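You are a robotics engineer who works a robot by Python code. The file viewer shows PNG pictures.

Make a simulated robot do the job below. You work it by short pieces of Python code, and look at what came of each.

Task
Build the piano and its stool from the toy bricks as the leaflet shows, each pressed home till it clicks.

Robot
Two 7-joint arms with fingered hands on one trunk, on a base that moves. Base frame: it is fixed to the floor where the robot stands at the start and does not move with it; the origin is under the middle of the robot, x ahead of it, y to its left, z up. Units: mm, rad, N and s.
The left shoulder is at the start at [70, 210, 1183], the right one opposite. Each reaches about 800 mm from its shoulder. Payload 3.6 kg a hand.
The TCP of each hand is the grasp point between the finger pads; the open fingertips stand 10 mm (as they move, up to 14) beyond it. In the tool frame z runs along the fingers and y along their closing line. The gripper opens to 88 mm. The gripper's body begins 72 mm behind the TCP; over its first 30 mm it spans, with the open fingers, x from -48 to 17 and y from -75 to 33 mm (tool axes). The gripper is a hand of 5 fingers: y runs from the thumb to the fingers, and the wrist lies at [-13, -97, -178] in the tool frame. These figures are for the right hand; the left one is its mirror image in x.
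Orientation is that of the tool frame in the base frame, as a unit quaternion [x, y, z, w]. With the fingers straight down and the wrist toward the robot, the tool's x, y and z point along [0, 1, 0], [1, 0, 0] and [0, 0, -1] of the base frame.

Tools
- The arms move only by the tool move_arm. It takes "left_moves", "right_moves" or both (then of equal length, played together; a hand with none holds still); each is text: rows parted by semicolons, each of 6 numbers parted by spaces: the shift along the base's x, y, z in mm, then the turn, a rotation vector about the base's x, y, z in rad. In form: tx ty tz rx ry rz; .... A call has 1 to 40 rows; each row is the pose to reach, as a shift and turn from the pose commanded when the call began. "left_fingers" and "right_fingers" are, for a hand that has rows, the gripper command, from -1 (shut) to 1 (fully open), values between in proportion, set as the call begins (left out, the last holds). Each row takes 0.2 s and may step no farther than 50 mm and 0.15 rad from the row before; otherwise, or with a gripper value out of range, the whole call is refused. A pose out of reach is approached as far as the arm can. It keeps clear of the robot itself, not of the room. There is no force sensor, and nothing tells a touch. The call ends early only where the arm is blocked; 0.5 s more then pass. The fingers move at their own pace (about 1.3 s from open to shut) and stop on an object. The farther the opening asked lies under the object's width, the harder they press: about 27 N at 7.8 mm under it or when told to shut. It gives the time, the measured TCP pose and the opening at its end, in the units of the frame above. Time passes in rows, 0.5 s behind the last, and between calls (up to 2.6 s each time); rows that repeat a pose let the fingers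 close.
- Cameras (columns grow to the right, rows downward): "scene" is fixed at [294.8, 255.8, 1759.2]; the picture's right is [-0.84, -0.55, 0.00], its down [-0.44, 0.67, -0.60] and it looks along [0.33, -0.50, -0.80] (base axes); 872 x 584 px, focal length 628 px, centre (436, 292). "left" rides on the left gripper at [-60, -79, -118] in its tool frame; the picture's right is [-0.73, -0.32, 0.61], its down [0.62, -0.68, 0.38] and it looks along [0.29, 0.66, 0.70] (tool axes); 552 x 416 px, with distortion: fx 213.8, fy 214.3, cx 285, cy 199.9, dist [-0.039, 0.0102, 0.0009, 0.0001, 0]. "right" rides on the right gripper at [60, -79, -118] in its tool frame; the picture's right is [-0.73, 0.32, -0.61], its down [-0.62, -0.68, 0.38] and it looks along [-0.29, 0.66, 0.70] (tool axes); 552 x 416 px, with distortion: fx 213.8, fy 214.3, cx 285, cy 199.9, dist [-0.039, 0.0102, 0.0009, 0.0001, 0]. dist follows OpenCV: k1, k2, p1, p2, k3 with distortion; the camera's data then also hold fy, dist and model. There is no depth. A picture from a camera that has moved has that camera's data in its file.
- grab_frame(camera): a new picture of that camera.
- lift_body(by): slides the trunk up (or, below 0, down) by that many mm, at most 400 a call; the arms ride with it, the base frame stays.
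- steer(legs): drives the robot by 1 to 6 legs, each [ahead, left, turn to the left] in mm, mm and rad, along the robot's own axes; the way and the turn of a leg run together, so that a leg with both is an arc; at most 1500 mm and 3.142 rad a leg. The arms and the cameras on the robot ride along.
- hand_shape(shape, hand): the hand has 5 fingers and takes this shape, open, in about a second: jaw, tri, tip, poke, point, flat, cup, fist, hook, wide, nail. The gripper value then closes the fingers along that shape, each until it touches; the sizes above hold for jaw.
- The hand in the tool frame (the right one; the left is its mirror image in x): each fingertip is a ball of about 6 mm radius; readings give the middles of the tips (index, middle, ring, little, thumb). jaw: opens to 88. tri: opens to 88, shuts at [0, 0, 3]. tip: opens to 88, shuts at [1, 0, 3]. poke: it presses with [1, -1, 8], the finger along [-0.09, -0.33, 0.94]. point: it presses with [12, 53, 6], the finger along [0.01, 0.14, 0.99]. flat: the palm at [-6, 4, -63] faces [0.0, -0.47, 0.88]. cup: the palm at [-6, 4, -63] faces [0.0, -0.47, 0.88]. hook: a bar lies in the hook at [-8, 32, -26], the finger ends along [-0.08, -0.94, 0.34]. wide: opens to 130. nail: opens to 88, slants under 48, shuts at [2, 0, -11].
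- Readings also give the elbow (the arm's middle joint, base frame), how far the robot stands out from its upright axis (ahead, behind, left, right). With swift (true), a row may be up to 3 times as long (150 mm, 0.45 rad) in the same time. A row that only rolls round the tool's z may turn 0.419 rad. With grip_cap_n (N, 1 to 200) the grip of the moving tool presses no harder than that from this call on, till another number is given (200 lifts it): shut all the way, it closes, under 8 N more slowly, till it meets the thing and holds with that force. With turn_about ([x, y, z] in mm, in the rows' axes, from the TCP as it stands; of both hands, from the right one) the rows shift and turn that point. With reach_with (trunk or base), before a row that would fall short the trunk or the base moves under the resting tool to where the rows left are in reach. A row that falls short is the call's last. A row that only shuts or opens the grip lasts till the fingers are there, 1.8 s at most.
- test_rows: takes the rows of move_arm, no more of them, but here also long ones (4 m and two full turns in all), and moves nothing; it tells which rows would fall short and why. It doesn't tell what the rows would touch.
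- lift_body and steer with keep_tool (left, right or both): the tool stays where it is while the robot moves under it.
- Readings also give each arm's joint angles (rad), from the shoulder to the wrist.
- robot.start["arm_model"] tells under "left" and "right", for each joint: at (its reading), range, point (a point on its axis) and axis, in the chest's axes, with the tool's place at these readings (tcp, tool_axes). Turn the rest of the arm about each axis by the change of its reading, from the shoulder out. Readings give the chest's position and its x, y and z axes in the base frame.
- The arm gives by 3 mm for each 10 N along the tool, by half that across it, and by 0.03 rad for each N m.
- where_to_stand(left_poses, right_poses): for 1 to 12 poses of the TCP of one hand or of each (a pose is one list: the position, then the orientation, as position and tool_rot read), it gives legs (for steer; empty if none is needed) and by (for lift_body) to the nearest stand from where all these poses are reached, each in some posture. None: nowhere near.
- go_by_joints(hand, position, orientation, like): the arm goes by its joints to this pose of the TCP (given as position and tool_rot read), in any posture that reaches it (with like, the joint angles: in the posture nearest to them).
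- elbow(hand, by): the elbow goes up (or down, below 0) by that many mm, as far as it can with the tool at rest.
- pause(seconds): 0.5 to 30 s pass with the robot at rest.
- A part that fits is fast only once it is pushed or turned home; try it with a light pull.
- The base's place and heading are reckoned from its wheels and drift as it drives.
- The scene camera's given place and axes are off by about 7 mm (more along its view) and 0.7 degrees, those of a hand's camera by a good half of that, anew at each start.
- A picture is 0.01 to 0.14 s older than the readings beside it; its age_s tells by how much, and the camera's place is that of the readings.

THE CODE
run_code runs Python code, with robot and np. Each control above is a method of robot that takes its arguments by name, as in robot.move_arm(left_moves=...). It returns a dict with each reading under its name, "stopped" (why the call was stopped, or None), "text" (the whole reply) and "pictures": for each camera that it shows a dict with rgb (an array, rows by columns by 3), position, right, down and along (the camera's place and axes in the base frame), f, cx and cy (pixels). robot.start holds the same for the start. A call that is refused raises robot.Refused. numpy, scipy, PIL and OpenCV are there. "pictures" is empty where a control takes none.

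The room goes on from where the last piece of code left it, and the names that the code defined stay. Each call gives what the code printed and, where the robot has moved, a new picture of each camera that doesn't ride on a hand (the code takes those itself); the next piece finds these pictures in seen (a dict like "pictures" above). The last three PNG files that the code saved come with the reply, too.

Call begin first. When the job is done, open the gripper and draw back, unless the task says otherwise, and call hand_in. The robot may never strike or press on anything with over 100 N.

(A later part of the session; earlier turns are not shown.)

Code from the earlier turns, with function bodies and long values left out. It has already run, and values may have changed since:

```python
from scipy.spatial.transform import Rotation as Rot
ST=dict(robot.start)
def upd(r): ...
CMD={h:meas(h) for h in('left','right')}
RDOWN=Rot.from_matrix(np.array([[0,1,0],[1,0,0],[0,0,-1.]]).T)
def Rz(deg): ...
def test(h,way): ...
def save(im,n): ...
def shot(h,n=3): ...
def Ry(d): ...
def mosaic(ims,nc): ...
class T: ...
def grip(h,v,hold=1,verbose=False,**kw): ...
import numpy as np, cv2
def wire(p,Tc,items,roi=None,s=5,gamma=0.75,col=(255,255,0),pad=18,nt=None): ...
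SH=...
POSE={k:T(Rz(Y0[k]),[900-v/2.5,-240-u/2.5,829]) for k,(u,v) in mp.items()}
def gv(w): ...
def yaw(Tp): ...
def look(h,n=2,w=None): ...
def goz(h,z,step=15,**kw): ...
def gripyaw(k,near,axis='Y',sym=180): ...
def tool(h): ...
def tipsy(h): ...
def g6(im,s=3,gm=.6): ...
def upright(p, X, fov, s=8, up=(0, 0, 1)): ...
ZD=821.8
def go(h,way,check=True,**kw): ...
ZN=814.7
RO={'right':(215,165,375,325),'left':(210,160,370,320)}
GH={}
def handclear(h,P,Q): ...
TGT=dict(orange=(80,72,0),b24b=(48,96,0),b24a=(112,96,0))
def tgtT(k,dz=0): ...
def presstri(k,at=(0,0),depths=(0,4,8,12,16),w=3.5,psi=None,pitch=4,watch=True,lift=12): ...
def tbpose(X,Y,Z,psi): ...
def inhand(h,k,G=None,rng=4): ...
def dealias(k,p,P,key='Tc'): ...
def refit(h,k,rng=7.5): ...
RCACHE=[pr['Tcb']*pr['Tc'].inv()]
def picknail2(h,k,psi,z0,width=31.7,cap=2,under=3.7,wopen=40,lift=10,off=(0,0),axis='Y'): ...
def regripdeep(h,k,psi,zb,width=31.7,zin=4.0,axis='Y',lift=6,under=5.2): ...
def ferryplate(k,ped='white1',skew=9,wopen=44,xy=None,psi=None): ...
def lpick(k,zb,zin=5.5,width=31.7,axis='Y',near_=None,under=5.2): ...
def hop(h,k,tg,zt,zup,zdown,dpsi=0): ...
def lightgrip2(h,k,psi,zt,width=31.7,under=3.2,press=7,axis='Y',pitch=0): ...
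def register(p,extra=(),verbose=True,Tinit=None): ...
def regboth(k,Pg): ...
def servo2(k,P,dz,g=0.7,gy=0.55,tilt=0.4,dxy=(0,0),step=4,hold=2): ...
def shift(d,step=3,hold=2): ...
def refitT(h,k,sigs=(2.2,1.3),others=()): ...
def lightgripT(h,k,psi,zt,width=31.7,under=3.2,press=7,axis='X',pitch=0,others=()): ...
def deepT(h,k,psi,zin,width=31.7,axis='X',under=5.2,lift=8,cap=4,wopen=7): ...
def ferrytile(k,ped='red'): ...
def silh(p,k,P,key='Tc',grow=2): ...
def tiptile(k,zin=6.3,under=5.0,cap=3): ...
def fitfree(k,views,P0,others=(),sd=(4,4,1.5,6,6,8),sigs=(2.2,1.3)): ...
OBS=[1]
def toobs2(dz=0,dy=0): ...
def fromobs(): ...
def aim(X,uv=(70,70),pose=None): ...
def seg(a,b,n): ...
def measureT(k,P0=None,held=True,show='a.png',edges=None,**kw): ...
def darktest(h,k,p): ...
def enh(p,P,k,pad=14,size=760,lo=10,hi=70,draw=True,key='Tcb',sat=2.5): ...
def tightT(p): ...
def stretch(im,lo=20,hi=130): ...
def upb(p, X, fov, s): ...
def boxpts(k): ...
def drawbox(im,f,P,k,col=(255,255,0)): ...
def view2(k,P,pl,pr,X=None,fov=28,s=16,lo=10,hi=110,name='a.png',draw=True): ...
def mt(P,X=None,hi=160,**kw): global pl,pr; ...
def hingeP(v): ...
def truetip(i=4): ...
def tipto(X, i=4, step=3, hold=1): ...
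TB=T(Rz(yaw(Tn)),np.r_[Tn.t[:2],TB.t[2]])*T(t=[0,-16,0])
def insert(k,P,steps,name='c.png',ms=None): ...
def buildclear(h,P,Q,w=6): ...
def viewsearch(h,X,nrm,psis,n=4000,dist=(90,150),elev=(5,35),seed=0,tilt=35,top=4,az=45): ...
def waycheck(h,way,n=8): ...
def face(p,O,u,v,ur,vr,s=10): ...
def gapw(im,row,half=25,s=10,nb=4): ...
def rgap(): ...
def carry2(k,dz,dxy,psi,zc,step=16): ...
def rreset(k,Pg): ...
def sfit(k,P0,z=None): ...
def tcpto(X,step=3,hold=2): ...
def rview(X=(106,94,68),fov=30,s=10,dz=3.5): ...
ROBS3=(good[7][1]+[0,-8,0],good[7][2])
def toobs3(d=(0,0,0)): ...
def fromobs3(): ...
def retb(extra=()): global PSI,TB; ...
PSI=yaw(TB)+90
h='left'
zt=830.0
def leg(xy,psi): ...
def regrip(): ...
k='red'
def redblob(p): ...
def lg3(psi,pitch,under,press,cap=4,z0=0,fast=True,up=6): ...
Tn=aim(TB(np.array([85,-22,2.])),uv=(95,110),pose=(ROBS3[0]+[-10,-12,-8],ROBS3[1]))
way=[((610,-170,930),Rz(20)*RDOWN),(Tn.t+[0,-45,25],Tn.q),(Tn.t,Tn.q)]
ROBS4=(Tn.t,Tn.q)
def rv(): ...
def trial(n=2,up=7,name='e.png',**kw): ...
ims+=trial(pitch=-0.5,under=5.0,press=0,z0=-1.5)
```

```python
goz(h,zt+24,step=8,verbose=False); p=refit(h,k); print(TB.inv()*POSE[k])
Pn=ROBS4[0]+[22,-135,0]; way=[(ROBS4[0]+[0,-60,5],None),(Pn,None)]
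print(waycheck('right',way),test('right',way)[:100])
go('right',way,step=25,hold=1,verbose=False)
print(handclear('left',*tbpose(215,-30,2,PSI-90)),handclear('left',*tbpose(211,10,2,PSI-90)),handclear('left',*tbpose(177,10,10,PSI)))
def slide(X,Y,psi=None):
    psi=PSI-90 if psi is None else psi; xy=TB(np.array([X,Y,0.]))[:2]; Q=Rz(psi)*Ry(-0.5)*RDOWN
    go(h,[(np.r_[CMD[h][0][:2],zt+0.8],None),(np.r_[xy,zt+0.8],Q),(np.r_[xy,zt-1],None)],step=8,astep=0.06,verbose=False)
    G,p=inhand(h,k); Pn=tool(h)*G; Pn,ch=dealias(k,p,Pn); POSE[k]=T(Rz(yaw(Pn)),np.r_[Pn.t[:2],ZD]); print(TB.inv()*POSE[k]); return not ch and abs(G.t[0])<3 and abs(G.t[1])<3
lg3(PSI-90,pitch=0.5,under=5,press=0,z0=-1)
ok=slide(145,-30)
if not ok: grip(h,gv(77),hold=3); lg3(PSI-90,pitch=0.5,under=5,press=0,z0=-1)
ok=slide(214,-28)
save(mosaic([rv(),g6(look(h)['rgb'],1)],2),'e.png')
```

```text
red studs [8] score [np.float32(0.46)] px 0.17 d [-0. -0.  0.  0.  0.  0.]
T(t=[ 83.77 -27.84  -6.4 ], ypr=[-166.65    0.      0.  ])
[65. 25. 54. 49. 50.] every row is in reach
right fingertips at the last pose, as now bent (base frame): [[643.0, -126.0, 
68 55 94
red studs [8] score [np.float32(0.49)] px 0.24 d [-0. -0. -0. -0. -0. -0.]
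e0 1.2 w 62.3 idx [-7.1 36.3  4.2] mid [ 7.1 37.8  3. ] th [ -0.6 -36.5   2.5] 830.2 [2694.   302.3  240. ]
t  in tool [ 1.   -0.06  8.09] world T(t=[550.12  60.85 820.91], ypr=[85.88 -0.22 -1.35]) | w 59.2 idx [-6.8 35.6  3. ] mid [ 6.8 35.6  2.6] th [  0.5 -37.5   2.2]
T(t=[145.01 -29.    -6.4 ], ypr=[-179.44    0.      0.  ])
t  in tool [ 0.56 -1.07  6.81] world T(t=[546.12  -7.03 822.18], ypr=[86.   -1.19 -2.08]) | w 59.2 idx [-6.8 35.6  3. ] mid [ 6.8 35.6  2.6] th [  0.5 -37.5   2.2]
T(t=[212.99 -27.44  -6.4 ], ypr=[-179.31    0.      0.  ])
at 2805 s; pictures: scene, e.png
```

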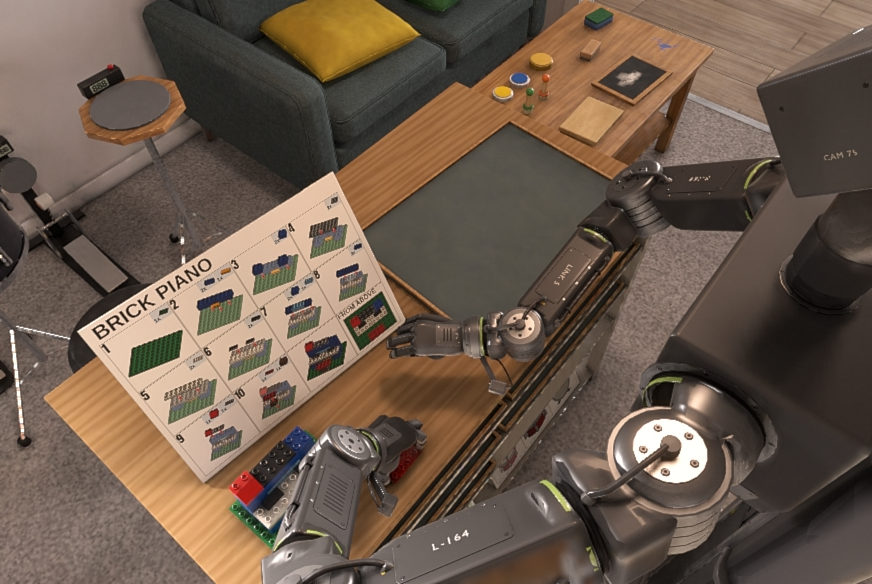

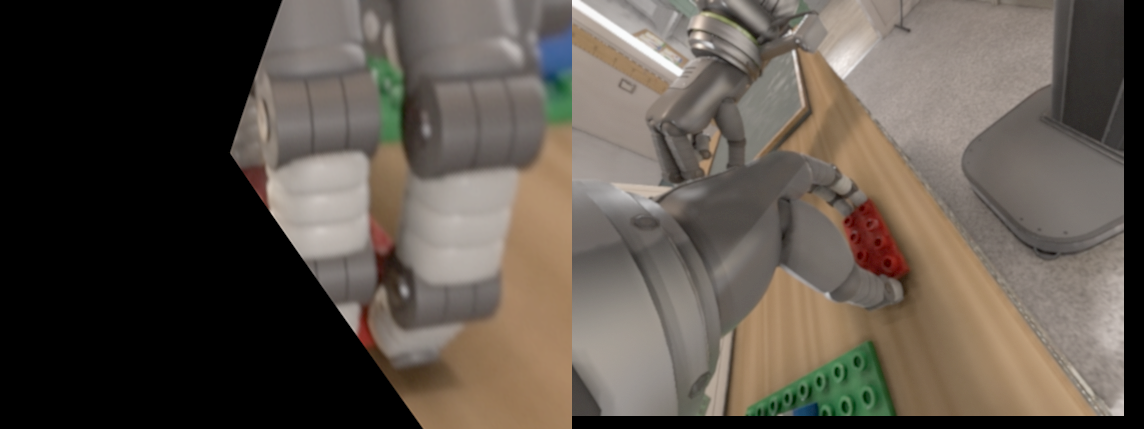

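```python
import inspect
print(CMD, ZD, zt, TB.t, yaw(TB), PSI, TB.inv()*POSE[k])
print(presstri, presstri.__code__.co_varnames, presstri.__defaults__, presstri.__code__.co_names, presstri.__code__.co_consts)
print({kk:(TGT[kk]) for kk in TGT})
print(SH['red'], SH['brown'])
pl=robot.grab_frame(camera='left')['pictures']['left']; pr=robot.grab_frame(camera='right')['pictures']['right']; ps=robot.grab_frame(camera='scene')['pictures']['scene']
from PIL import Image
Image.fromarray(pl['rgb']).resize((1104,832),Image.LANCZOS).save('s1.png'); Image.fromarray(pr['rgb']).resize((1104,832),Image.LANCZOS).save('s2.png'); Image.fromarray(ps['rgb']).save('s3.png')
```

```text
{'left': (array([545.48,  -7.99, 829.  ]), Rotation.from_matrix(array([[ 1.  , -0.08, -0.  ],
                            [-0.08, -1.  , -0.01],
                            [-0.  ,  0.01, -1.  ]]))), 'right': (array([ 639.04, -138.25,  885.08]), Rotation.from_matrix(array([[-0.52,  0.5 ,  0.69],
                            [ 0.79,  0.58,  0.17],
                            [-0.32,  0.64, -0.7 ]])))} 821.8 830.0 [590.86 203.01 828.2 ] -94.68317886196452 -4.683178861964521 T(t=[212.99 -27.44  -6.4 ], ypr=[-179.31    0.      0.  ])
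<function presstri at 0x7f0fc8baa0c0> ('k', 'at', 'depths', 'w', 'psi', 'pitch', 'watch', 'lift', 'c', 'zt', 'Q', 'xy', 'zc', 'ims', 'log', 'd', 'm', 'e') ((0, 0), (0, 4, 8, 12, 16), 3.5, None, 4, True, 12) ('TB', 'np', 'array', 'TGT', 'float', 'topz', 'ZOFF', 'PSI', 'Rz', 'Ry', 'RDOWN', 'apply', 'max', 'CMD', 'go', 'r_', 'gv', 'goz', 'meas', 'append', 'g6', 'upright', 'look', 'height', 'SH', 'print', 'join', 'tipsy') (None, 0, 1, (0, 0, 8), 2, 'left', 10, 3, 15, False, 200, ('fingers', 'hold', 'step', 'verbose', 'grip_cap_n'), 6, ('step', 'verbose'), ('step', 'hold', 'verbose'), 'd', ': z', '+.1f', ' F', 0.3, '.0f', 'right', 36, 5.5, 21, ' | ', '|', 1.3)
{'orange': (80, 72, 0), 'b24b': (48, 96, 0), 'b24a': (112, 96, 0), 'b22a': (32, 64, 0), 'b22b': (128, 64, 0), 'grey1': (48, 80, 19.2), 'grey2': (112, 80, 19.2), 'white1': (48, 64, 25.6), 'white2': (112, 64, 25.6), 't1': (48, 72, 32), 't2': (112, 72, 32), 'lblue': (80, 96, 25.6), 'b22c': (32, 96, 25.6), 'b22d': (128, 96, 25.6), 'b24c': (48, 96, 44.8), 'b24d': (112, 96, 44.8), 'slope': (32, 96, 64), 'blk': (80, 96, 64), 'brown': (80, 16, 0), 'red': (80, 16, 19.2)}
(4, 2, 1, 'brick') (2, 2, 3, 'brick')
at 2805 s; pictures: s1.png, s2.png, s3.png
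```

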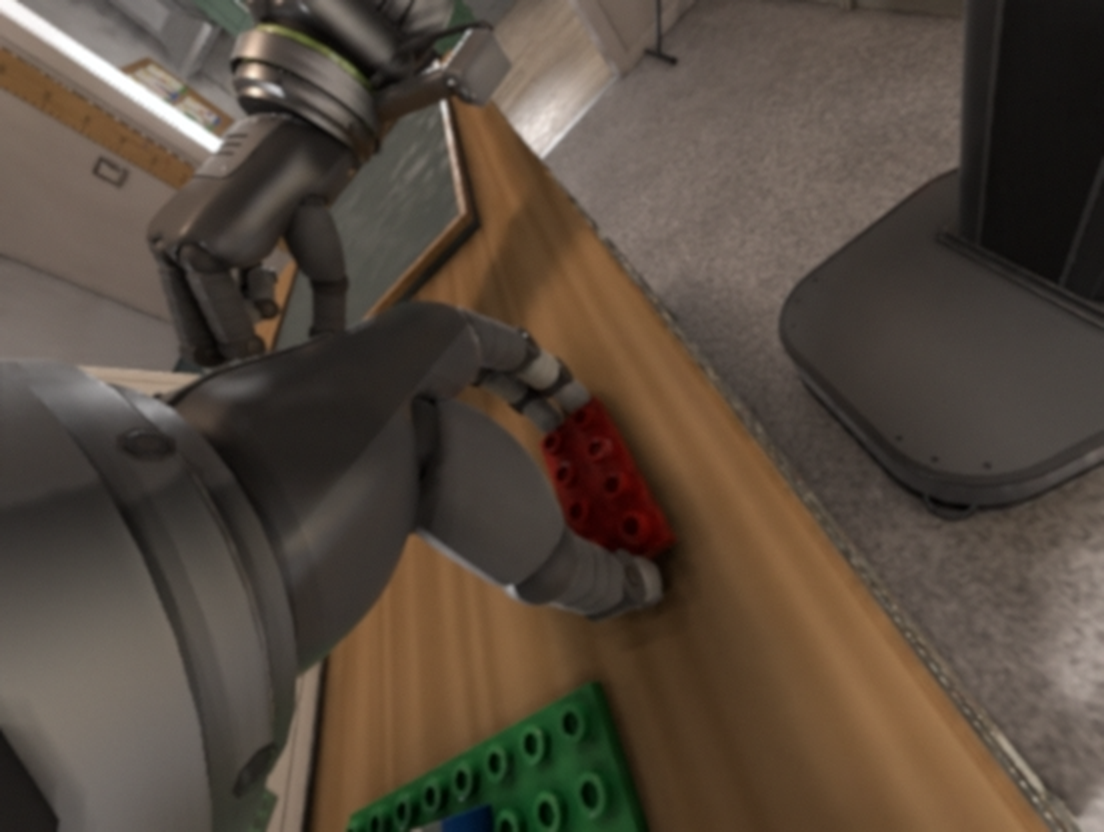

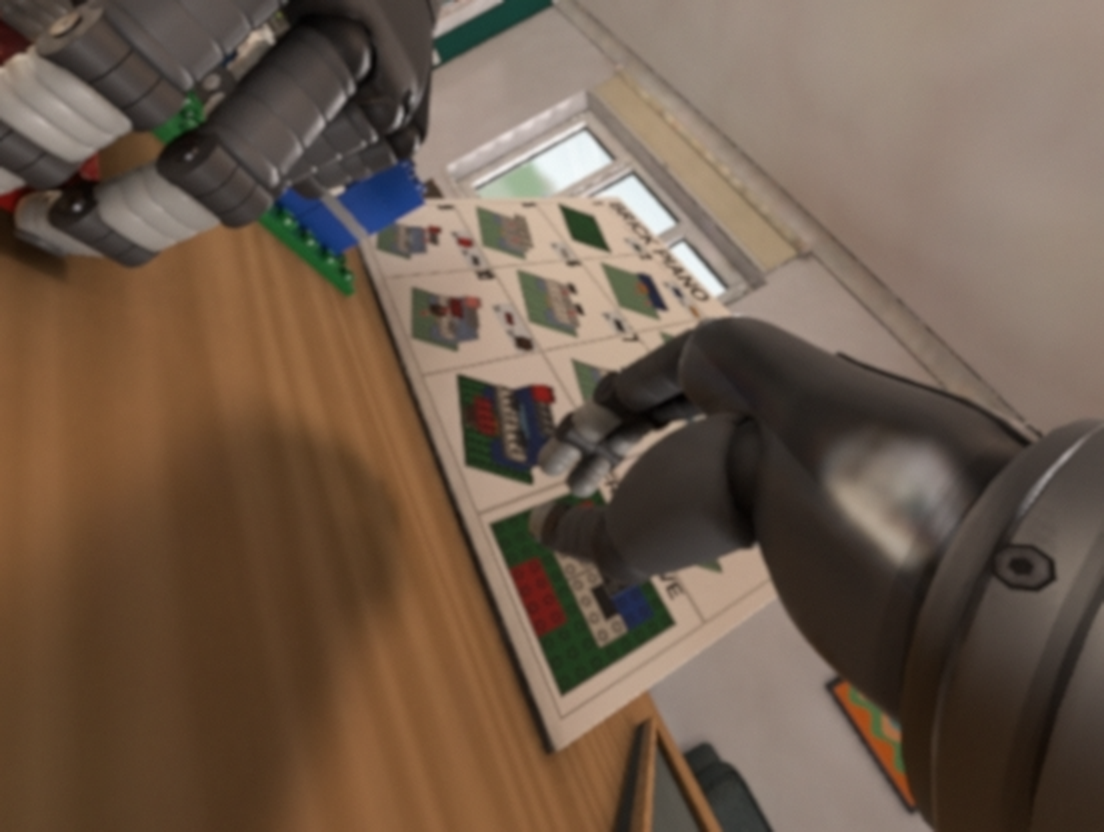

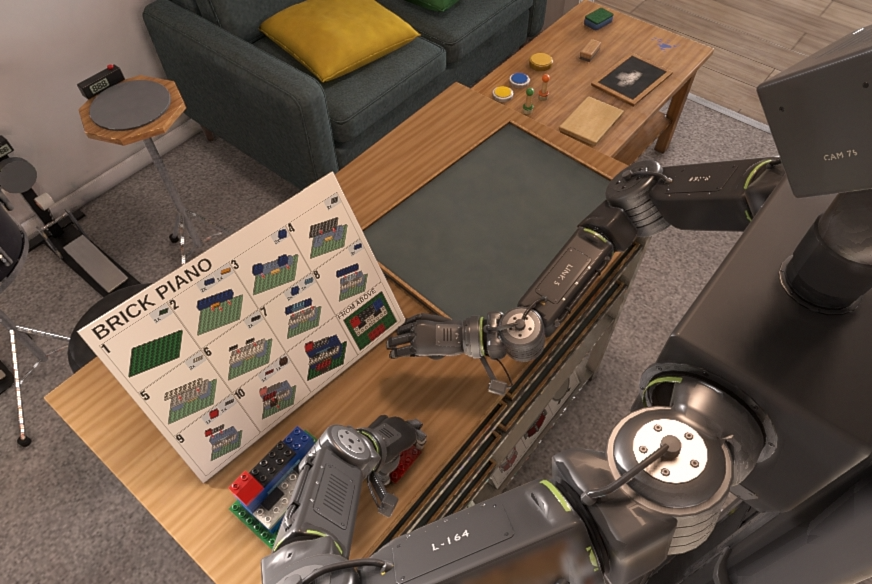

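```python
ok=slide(211,10); print(ok)
save(cv2.resize(shot('left',1)['rgb'],None,fx=2,fy=2,interpolation=cv2.INTER_CUBIC),'a1.png')
```

```text
t  in tool [-0.02 -1.21  6.49] world T(t=[583.67  -6.96 822.5 ], ypr=[86.01 -1.21 -1.42]) | w 59.2 idx [-6.8 35.6  3. ] mid [ 6.8 35.6  2.6] th [  0.5 -37.5   2.2]
T(t=[209.85   9.98  -6.4 ], ypr=[-179.3    0.     0. ])
True
at 2806 s; pictures: scene, a1.png
```

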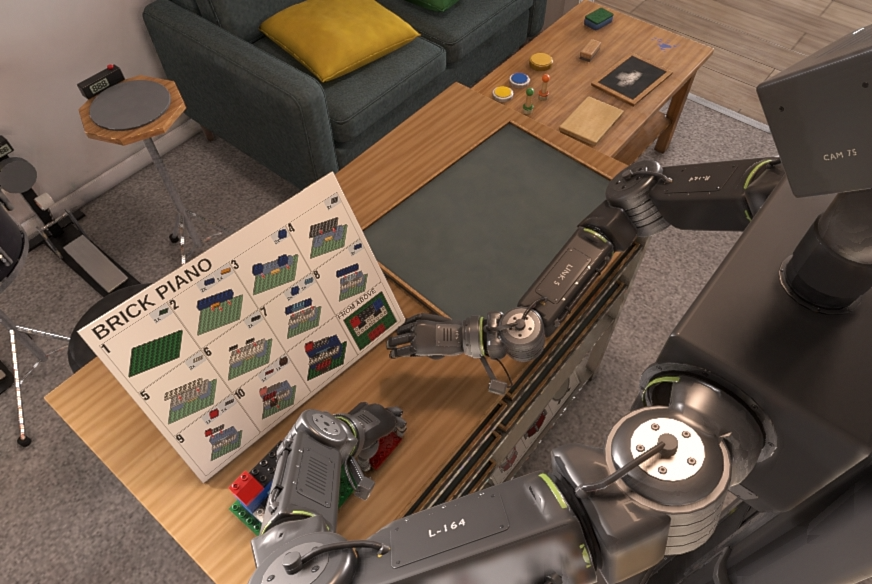

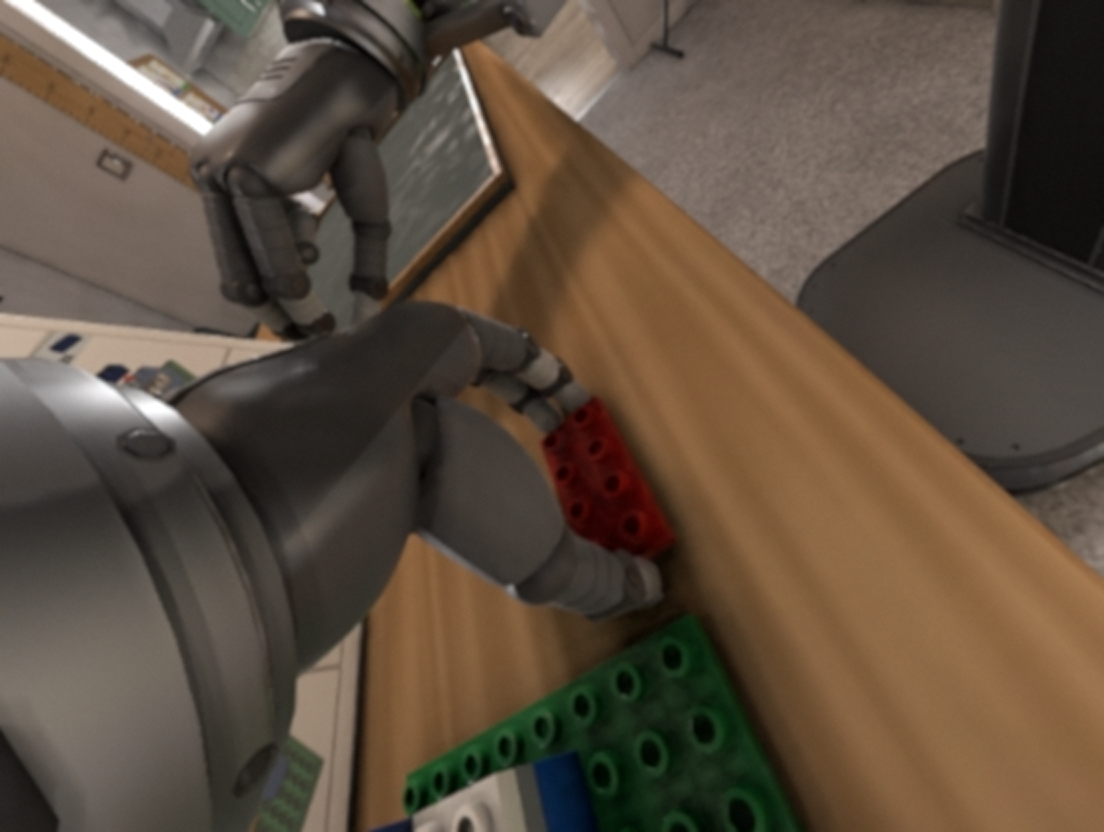

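```python
grip(h,gv(68),hold=3)
goz(h,zt+22,step=8,verbose=False)
p=retb([(SH[k],TB.inv()*POSE[k])]); refit(h,k); print(TB.inv()*POSE[k])
print(waycheck(h,[(CMD[h][0]+TB.q.apply([-33,0,-10]),None)]))
save(wire(p,p['Tcb'],[(SH[k],TB.inv()*POSE[k])],s=2,gamma=.7,pad=90),'a2.png')
```

```text
reg [(12, 0, 0), (11, 0, 16), (8, -16, 0)]
[591.45 203.01 828.2 ] -94.94
red studs [7] score [np.float32(0.45)] px 0.28 d [ 0.   -0.    0.   -0.    0.   -0.01]
T(t=[211.03  11.02  -6.4 ], ypr=[-179.43    0.      0.  ])
[98. 12.  4.  6. 52.]
at 2809 s; pictures: scene, a2.png
```

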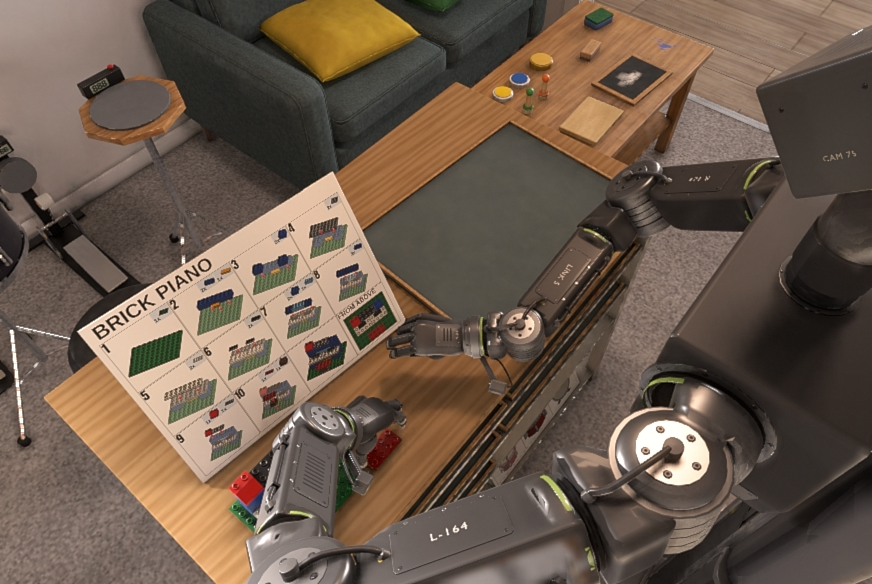

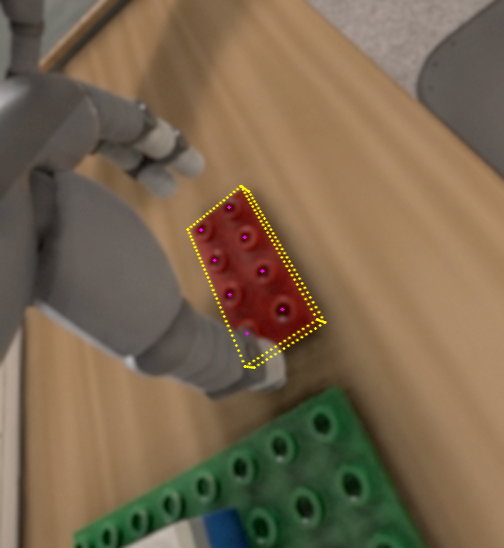

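```python
def pivot(P,Q,piv,ang,d=(0,0,0)):
    R=Rot.from_rotvec(TB.q.apply([0,np.radians(ang),0])); return piv+R.apply(P-piv)+TB.q.apply(d),R*Q
lg3(PSI-90,pitch=1.0,under=5,press=0,z0=-1)
P_,Q_=CMD[h]; piv=T(Q_,P_)(np.array([0,35.6,2.8]))
print(TB.inv()(piv))
way=[pivot(P_,Q_,piv,5.5,(-1,0,0)),pivot(P_,Q_,piv,11,(-4,0,0)),pivot(P_,Q_,piv,11,(-18,0,0)),pivot(P_,Q_,piv,11,(-33,0,0))]
print([TB.inv()(T(q,p)(np.array([0.5,-37.5,2.2]))) for p,q in way]); print(waycheck(h,way)); print(test(h,way)[:100])
```

```text
red studs [8] score [np.float32(0.44)] px 0.25 d [ 0.   -0.01  0.   -0.    0.   -0.02]
e0 -0.1 w 61.0 idx [-7.4 34.8  3.8] mid [ 7.4 35.6  3.2] th [  0.3 -36.7   3.5] 829.4 [2477.   304.1  238.4]
[247.33  11.42  -1.38]
[array([173.5 ,  11.15,   4.95]), array([171.45,  11.15,  11.9 ]), array([157.45,  11.15,  11.9 ]), array([142.45,  11.15,  11.9 ])]
[84. -2.  3. -6. 49.]
every row is in reach
left fingertips at the last pose, as now bent (base frame): [[576.0, -10.0, 82
at 2814 s; pictures: scene
```

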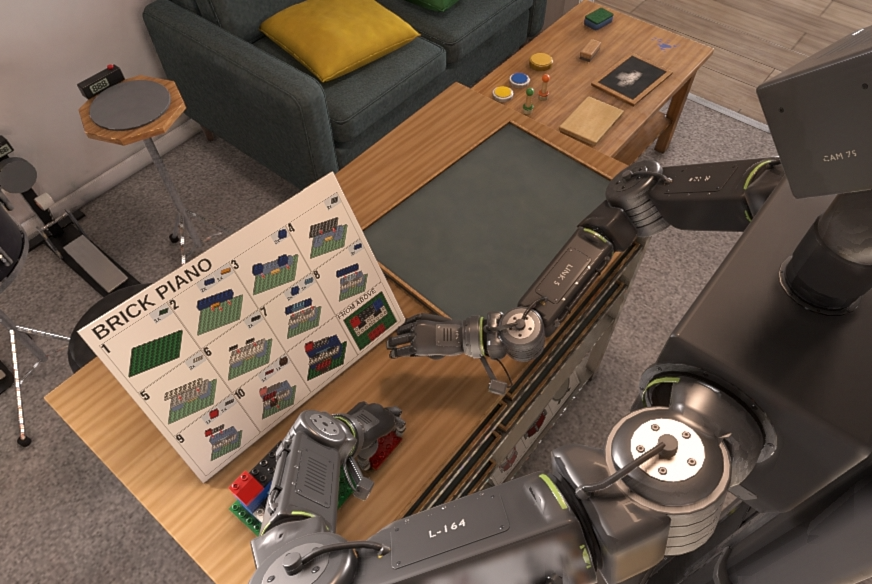

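```python
way=[pivot(P_,Q_,piv,6,(-1,0,0.3)),pivot(P_,Q_,piv,11.5,(-4,0,0.3)),pivot(P_,Q_,piv,11.5,(-19,-0.5,0.3)),pivot(P_,Q_,piv,11.5,(-34,-1,0.3))]
go(h,way,check=False,step=20,astep=0.12,verbose=True)
print(tipsy(h),redblob(shot(h,1)))
G,p=inhand(h,k); print(TB.inv()*tool(h)*G)
save(wire(p,p['Tc'],[(SH[k],tool(h)*G)],s=3,gamma=.7,pad=60),'a3.png')
```

```text
left at [587.7  24.7 836.5] err [1.64 0.74 0.14] rot err [-0.16 -0.16 -0.05] w 61.1 t 2815.4
w 61.1 idx [-6.8 36.3  3.7] mid [ 6.2 36.1  3.1] th [ -0.4 -35.8   3.5] [2552.   308.4  238. ]
t  in tool [-1.4   1.21 15.71] world T(t=[584.82  25.74 820.69], ypr=[85.21 -0.39 -1.55]) | w 61.1 idx [-6.8 36.3  3.7] mid [ 6.2 36.1  3.1] th [ -0.4 -35.8   3.5]
T(t=[177.18   8.67  -7.51], ypr=[-179.85   -0.39   -1.55])
at 2815 s; pictures: scene, a3.png
```

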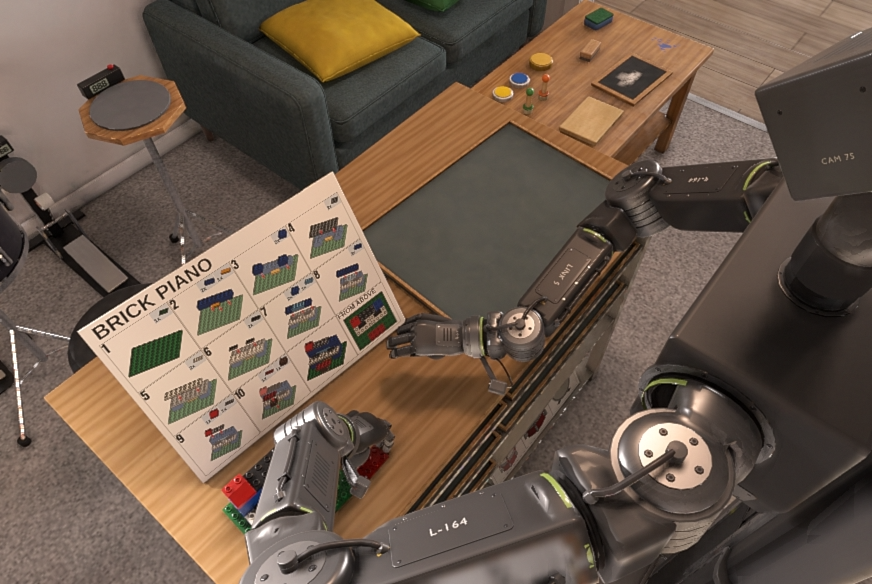

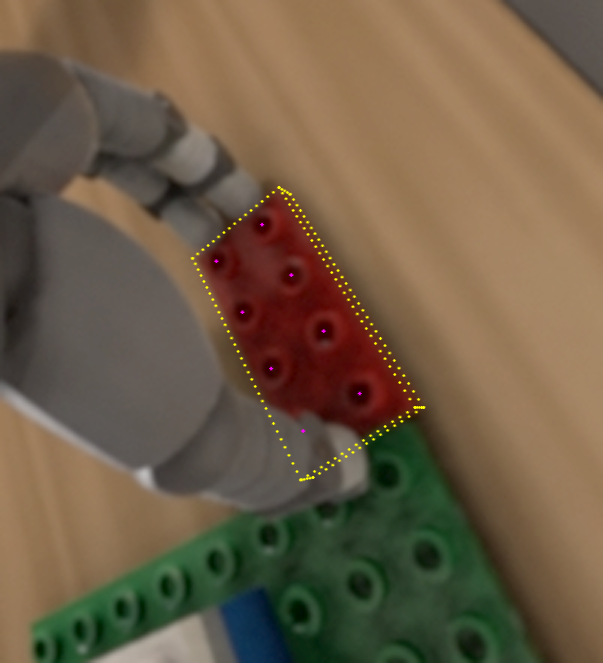

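```python
POSE[k]=T(Rz(yaw(tool(h)*G)),np.r_[(tool(h)*G).t[:2],ZD])
P_,Q_=CMD[h]
go(h,[(P_+TB.q.apply([2,0,1.5]),None)],fingers=gv(70),hold=2,verbose=False)
go(h,[(CMD[h][0]+[0,0,18],None),(np.r_[POSE[k].t[:2],zt+26],Rz(PSI-90)*RDOWN)],step=8,hold=1,verbose=False)
TB=T(TB.q,TB.t+TB.q.apply([-15,0,0]))
p=retb([(SH[k],TB.inv()*POSE[k])]); refit(h,k); print(TB.inv()*POSE[k])
save(wire(p,p['Tcb'],[(SH[k],TB.inv()*POSE[k]),(SH['brown'],tgtT('brown'))],s=2,gamma=.7,pad=90),'a2.png')
import types
fs=[n for n,v in globals().items() if isinstance(v,types.FunctionType)]
print(fs)
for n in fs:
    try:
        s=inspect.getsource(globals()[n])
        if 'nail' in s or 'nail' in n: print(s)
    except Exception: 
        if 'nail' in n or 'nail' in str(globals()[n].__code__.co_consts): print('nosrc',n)
```

```text
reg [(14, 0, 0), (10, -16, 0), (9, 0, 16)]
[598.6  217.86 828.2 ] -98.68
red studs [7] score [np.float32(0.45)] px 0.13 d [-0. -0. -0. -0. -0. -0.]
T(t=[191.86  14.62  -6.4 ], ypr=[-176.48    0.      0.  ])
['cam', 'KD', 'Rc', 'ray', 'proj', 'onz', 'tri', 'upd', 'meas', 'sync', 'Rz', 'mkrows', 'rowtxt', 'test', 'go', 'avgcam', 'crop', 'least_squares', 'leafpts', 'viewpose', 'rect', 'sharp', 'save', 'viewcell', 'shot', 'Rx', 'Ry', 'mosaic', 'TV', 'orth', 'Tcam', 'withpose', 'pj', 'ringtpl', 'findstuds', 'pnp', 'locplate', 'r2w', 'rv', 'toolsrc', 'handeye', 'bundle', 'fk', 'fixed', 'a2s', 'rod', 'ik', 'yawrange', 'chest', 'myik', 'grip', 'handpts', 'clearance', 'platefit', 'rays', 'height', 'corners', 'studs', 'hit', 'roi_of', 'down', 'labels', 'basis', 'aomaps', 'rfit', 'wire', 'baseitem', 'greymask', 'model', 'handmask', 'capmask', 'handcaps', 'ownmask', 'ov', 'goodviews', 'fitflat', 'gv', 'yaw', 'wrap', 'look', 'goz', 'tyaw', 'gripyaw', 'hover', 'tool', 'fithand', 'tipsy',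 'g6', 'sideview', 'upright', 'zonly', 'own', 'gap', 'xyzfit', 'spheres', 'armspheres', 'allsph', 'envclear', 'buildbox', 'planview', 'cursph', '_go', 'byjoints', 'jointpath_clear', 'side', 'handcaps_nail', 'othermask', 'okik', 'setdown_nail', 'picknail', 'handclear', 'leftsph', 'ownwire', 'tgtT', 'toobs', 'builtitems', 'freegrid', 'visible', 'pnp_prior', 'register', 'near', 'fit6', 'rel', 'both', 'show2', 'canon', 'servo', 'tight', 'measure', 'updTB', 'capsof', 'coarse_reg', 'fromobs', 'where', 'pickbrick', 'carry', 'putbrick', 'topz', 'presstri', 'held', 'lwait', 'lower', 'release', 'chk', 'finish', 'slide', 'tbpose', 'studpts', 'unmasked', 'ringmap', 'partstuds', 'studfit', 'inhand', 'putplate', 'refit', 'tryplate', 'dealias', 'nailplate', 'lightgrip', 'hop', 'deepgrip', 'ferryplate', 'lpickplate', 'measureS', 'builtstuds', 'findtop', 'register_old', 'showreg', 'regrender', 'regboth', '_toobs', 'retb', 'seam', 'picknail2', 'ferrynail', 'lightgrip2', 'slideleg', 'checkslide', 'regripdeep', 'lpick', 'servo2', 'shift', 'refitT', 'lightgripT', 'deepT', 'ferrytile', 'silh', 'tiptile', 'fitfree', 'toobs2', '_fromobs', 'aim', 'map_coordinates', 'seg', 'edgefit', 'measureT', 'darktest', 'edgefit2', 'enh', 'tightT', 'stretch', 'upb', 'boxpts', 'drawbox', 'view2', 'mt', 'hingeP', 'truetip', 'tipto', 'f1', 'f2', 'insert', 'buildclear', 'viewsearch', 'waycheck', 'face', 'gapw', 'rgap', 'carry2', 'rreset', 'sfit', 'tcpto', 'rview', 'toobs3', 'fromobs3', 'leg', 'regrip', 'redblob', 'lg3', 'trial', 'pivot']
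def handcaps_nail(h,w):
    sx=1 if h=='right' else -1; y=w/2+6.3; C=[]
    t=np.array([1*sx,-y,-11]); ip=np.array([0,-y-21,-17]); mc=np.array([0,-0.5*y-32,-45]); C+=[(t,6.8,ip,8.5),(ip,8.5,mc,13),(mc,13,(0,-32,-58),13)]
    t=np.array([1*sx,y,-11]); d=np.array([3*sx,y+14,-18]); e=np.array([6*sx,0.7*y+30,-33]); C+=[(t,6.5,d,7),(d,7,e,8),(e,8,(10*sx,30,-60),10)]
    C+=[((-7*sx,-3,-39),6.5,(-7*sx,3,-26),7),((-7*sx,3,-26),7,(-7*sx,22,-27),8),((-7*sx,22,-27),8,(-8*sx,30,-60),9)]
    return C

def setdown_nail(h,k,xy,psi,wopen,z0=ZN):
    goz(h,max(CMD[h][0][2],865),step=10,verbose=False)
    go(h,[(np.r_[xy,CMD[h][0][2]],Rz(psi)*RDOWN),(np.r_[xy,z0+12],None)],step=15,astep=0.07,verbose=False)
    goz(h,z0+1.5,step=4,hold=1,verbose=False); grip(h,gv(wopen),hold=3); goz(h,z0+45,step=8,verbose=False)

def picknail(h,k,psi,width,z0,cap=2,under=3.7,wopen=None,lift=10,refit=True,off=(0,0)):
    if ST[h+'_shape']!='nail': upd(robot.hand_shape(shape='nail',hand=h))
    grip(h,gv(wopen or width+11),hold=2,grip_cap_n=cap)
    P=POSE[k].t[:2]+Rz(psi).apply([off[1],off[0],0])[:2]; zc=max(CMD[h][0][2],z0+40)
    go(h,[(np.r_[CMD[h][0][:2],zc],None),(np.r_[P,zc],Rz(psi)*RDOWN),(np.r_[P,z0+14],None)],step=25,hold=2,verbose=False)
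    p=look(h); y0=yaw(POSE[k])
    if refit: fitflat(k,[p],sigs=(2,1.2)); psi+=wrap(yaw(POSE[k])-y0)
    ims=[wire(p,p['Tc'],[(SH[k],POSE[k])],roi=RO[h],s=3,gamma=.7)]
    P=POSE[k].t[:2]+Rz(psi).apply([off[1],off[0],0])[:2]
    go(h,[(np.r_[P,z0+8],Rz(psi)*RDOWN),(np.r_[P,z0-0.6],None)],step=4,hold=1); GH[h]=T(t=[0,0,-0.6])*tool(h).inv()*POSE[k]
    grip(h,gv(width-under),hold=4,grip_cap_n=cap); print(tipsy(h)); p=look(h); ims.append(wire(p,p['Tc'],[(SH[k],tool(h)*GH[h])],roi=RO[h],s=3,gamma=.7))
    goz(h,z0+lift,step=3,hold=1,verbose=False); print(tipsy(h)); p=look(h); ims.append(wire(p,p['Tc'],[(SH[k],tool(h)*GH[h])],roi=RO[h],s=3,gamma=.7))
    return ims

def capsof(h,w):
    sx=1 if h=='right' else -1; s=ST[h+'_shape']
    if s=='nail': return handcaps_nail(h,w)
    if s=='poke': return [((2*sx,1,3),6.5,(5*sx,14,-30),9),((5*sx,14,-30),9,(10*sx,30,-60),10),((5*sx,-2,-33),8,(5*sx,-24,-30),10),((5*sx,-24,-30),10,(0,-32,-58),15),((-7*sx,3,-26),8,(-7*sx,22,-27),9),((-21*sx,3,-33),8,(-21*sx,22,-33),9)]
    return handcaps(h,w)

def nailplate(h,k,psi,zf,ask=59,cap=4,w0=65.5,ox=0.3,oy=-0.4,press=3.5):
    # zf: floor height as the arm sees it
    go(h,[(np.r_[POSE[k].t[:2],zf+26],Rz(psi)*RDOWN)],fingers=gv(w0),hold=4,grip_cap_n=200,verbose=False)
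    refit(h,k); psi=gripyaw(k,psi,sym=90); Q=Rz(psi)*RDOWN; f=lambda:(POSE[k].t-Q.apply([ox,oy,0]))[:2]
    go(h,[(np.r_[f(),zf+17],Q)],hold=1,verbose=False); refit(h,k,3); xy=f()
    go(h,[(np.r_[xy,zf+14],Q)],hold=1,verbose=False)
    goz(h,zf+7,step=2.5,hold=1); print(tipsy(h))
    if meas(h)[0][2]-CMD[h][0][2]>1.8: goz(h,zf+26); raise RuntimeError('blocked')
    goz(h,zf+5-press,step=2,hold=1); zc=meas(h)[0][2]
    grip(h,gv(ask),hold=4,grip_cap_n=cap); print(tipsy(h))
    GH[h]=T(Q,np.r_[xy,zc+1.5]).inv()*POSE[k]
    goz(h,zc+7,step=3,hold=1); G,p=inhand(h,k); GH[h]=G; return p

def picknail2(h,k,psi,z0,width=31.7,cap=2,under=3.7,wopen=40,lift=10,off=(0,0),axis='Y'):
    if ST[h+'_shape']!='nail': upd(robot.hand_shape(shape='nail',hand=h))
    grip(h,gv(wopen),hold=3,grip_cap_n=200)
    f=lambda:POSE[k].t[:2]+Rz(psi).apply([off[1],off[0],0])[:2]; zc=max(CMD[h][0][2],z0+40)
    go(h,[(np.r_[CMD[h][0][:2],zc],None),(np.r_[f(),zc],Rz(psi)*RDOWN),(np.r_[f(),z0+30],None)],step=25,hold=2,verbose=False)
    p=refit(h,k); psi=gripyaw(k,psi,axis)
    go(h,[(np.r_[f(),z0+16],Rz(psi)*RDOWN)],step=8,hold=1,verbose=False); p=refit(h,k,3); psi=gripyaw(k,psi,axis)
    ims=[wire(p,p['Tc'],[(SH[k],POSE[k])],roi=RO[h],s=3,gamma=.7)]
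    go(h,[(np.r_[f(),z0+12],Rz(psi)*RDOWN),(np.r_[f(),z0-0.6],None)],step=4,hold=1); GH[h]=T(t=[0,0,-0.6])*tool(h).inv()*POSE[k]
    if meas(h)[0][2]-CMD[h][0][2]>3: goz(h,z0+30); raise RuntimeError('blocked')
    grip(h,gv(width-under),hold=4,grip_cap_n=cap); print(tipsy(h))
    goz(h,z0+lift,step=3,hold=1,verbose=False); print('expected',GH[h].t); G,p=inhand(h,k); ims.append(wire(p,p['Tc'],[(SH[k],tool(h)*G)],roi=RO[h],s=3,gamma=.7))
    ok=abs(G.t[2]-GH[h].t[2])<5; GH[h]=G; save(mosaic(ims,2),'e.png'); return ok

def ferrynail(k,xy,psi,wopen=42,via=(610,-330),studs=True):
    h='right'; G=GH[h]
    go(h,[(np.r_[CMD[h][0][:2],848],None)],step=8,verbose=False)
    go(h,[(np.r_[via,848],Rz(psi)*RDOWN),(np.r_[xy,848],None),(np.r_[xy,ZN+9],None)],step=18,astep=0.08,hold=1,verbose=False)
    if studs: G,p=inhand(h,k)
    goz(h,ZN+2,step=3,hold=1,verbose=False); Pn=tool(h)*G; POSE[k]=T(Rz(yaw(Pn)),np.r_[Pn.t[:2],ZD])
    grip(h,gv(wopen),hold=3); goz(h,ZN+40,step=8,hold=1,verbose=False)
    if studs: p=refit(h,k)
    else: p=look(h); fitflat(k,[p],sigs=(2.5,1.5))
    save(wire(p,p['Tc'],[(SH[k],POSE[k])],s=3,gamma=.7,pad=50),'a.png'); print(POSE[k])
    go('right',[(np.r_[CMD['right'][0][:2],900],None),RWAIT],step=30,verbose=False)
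at 2818 s; pictures: scene, a2.png
```

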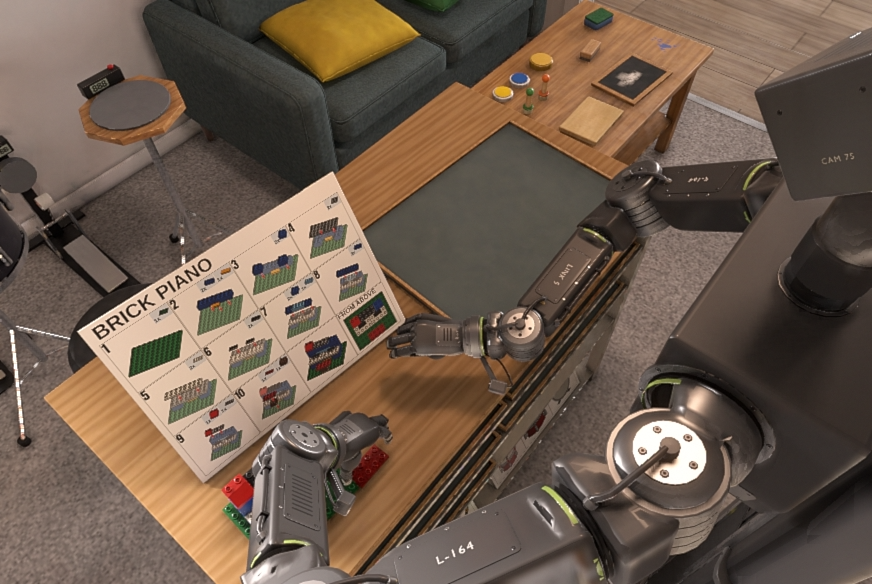

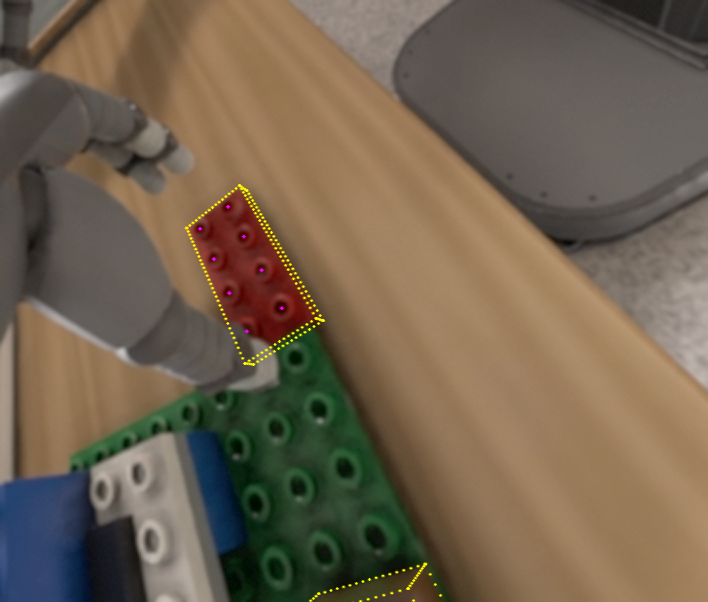

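```python
print('ZN',ZN, 'centre',TB(np.array([80,64,0.])))
psi=gripyaw(k,PSI,'Y'); print(psi)
way=[(np.r_[CMD[h][0][:2],875],None),(np.r_[POSE[k].t[:2],875],Rz(psi)*RDOWN)]
print(waycheck(h,way))
go(h,way,step=15,astep=0.12,verbose=False)
upd(robot.hand_shape(shape='nail',hand=h))
grip(h,gv(40),hold=4,grip_cap_n=200); print(tipsy(h), ST['left_fingertips'])
print(waycheck(h,[(np.r_[POSE[k].t[:2],817],None)]))
p=refit(h,k); print(TB.inv()*POSE[k])
save(cv2.resize(p['rgb'],None,fx=2,fy=2,interpolation=cv2.INTER_CUBIC),'a1.png')
```

```text
ZN 814.7 centre [649.79 129.12 828.2 ]
-5.160412792484081
[97. 29. 25. 23. 74.]
w 40.9 idx [ -1.2  26.  -11. ] mid [  6.9  -3.1 -38.8] th [  0.  -26.8 -10.7] [[-1.2, 26.0, -11.0], [6.9, -3.1, -38.8], [21.7, -5.9, -46.1], [29.7, -7.2, -51.5], [0.0, -26.8, -10.7]]
[ 75. -13.  -2. -19.  87.]
red studs [6] score [np.float32(0.4)] px 0.08 d [-0.  0. -0. -0.  0.  0.]
T(t=[192.7   15.84  -6.4 ], ypr=[-176.5    0.     0. ])
at 2824 s; pictures: scene, a1.png
```

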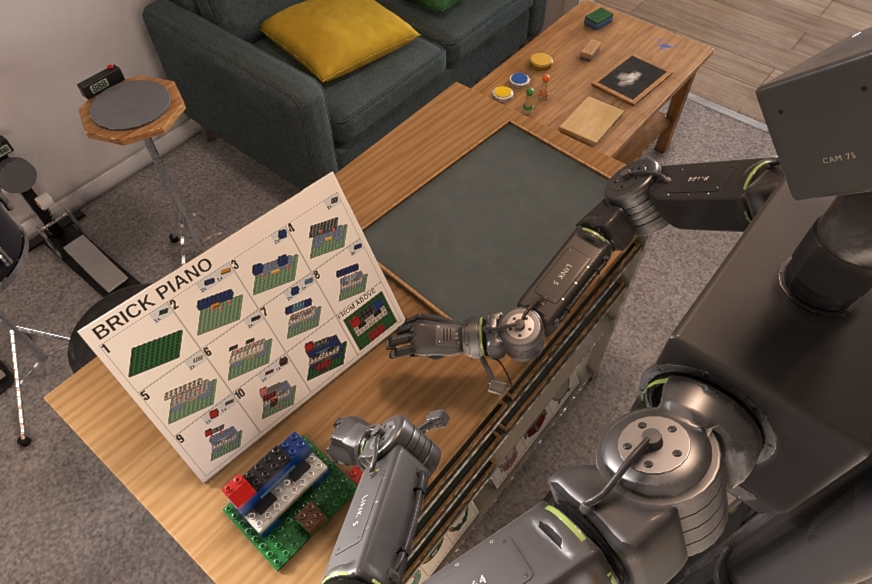

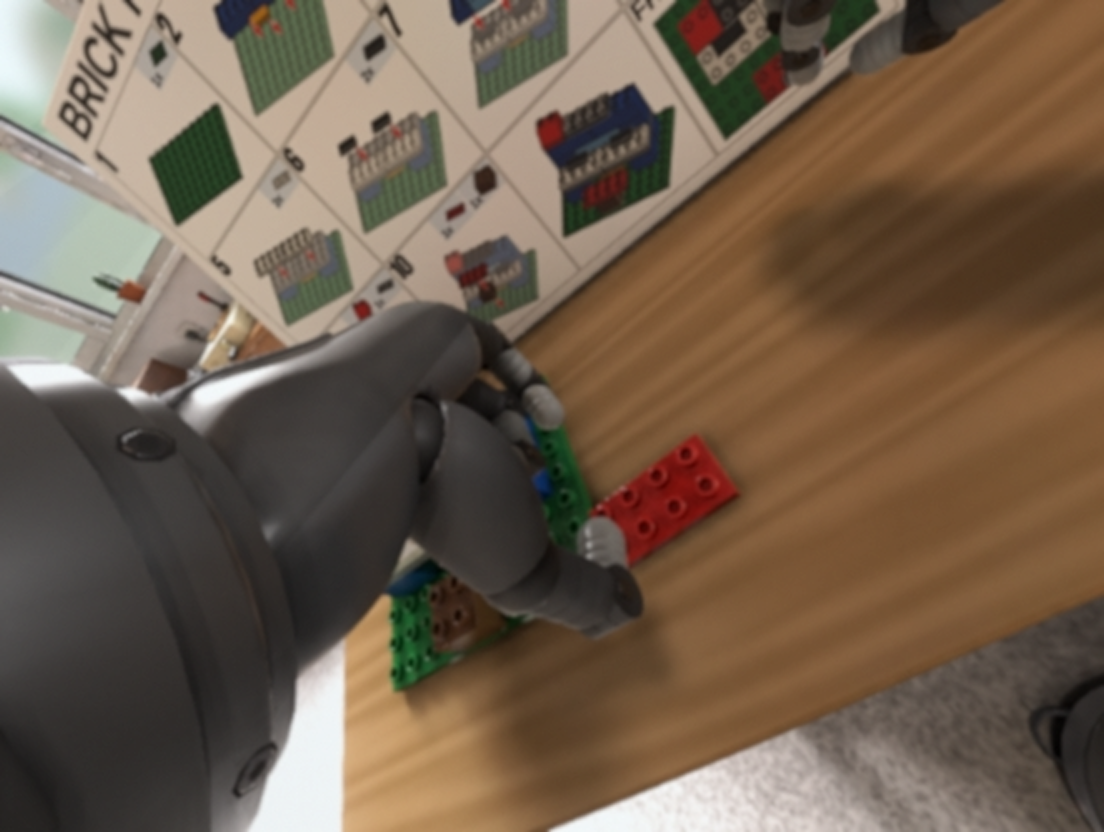

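```python
ZNL=815.8
ok=picknail2(h,k,psi,ZNL,lift=7); print(ok, TB.inv()*tool(h)*GH[h])
```

```text
red studs [5] score [np.float32(0.46)] px 0.15 d [ 0. -0.  0. -0. -0.  0.]
red studs [5] score [np.float32(0.44)] px 0.11 d [ 0.   -0.    0.   -0.   -0.    0.01]
left at [584.9  26.6 814.9] err [-0.74  0.77 -0.3 ] rot err [-0.15  0.17  0.24] w 40.9 t 2829.4
w 28.4 idx [ -0.8  19.2 -10.8] mid [  6.8  -2.5 -41.7] th [ -2.  -21.6 -11.2]
expected [ 0.   0.  -7.2]
t  in tool [-0.29 -1.19 -3.51] world T(t=[584.43  25.65 826.31], ypr=[82.86 -1.61 -4.07]) | w 28.3 idx [ -1.9  18.2 -11. ] mid [  6.9  -3.9 -40.2] th [ -2.  -21.6 -11.2]
True T(t=[192.15  15.    -1.89], ypr=[-178.46   -1.61   -4.07])
at 2833 s; pictures: scene, e.png
```

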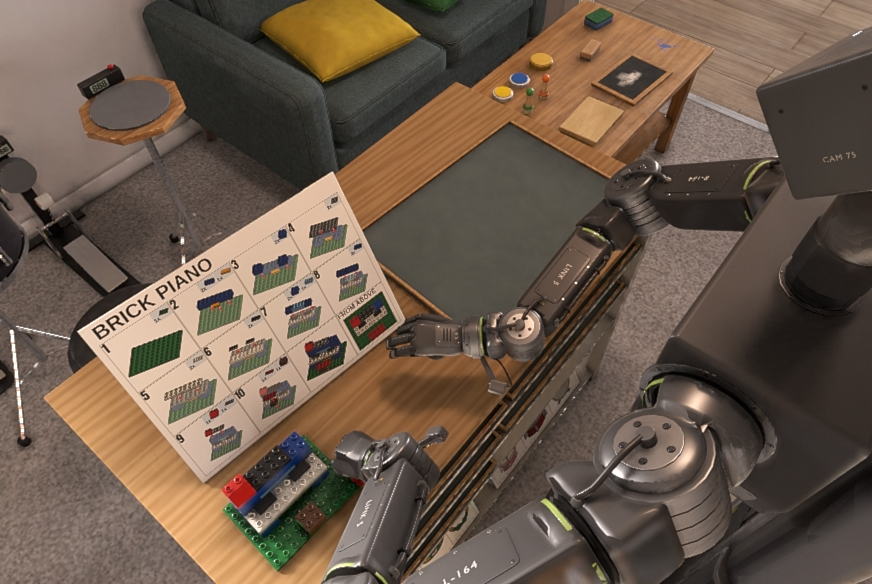

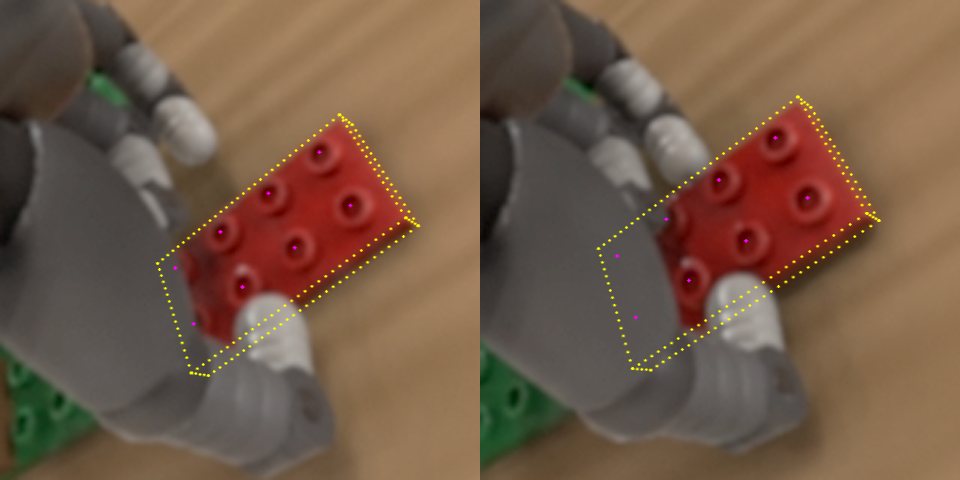

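```python
b0=redblob(shot(h,1))
goz(h,CMD[h][0][2]+3,step=3,hold=1,verbose=False)
print(b0,redblob(shot(h,1)))
G,p=inhand(h,k); print(TB.inv()*tool(h)*G)
pr=look('right',2)
save(mosaic([wire(p,p['Tc'],[(SH[k],tool(h)*G)],roi=RO[h],s=3,gamma=.7)],1),'a1.png')
save(g6(upright(pr,POSE[k].t+[0,0,9],52,8),1),'a2.png')
```

```text
[2827.   304.5  229.7] [2925.   304.1  230.7]
t  in tool [-0.08 -1.47 -3.62] world T(t=[584.17  25.88 829.42], ypr=[83.94 -4.18 -5.03]) | w 28.3 idx [ -1.9  18.2 -11. ] mid [  6.9  -3.9 -40.2] th [ -0.4 -22.7 -10.9]
T(t=[191.96  14.71   1.22], ypr=[-177.38   -4.18   -5.03])
at 2833 s; pictures: scene, a1.png, a2.png
```

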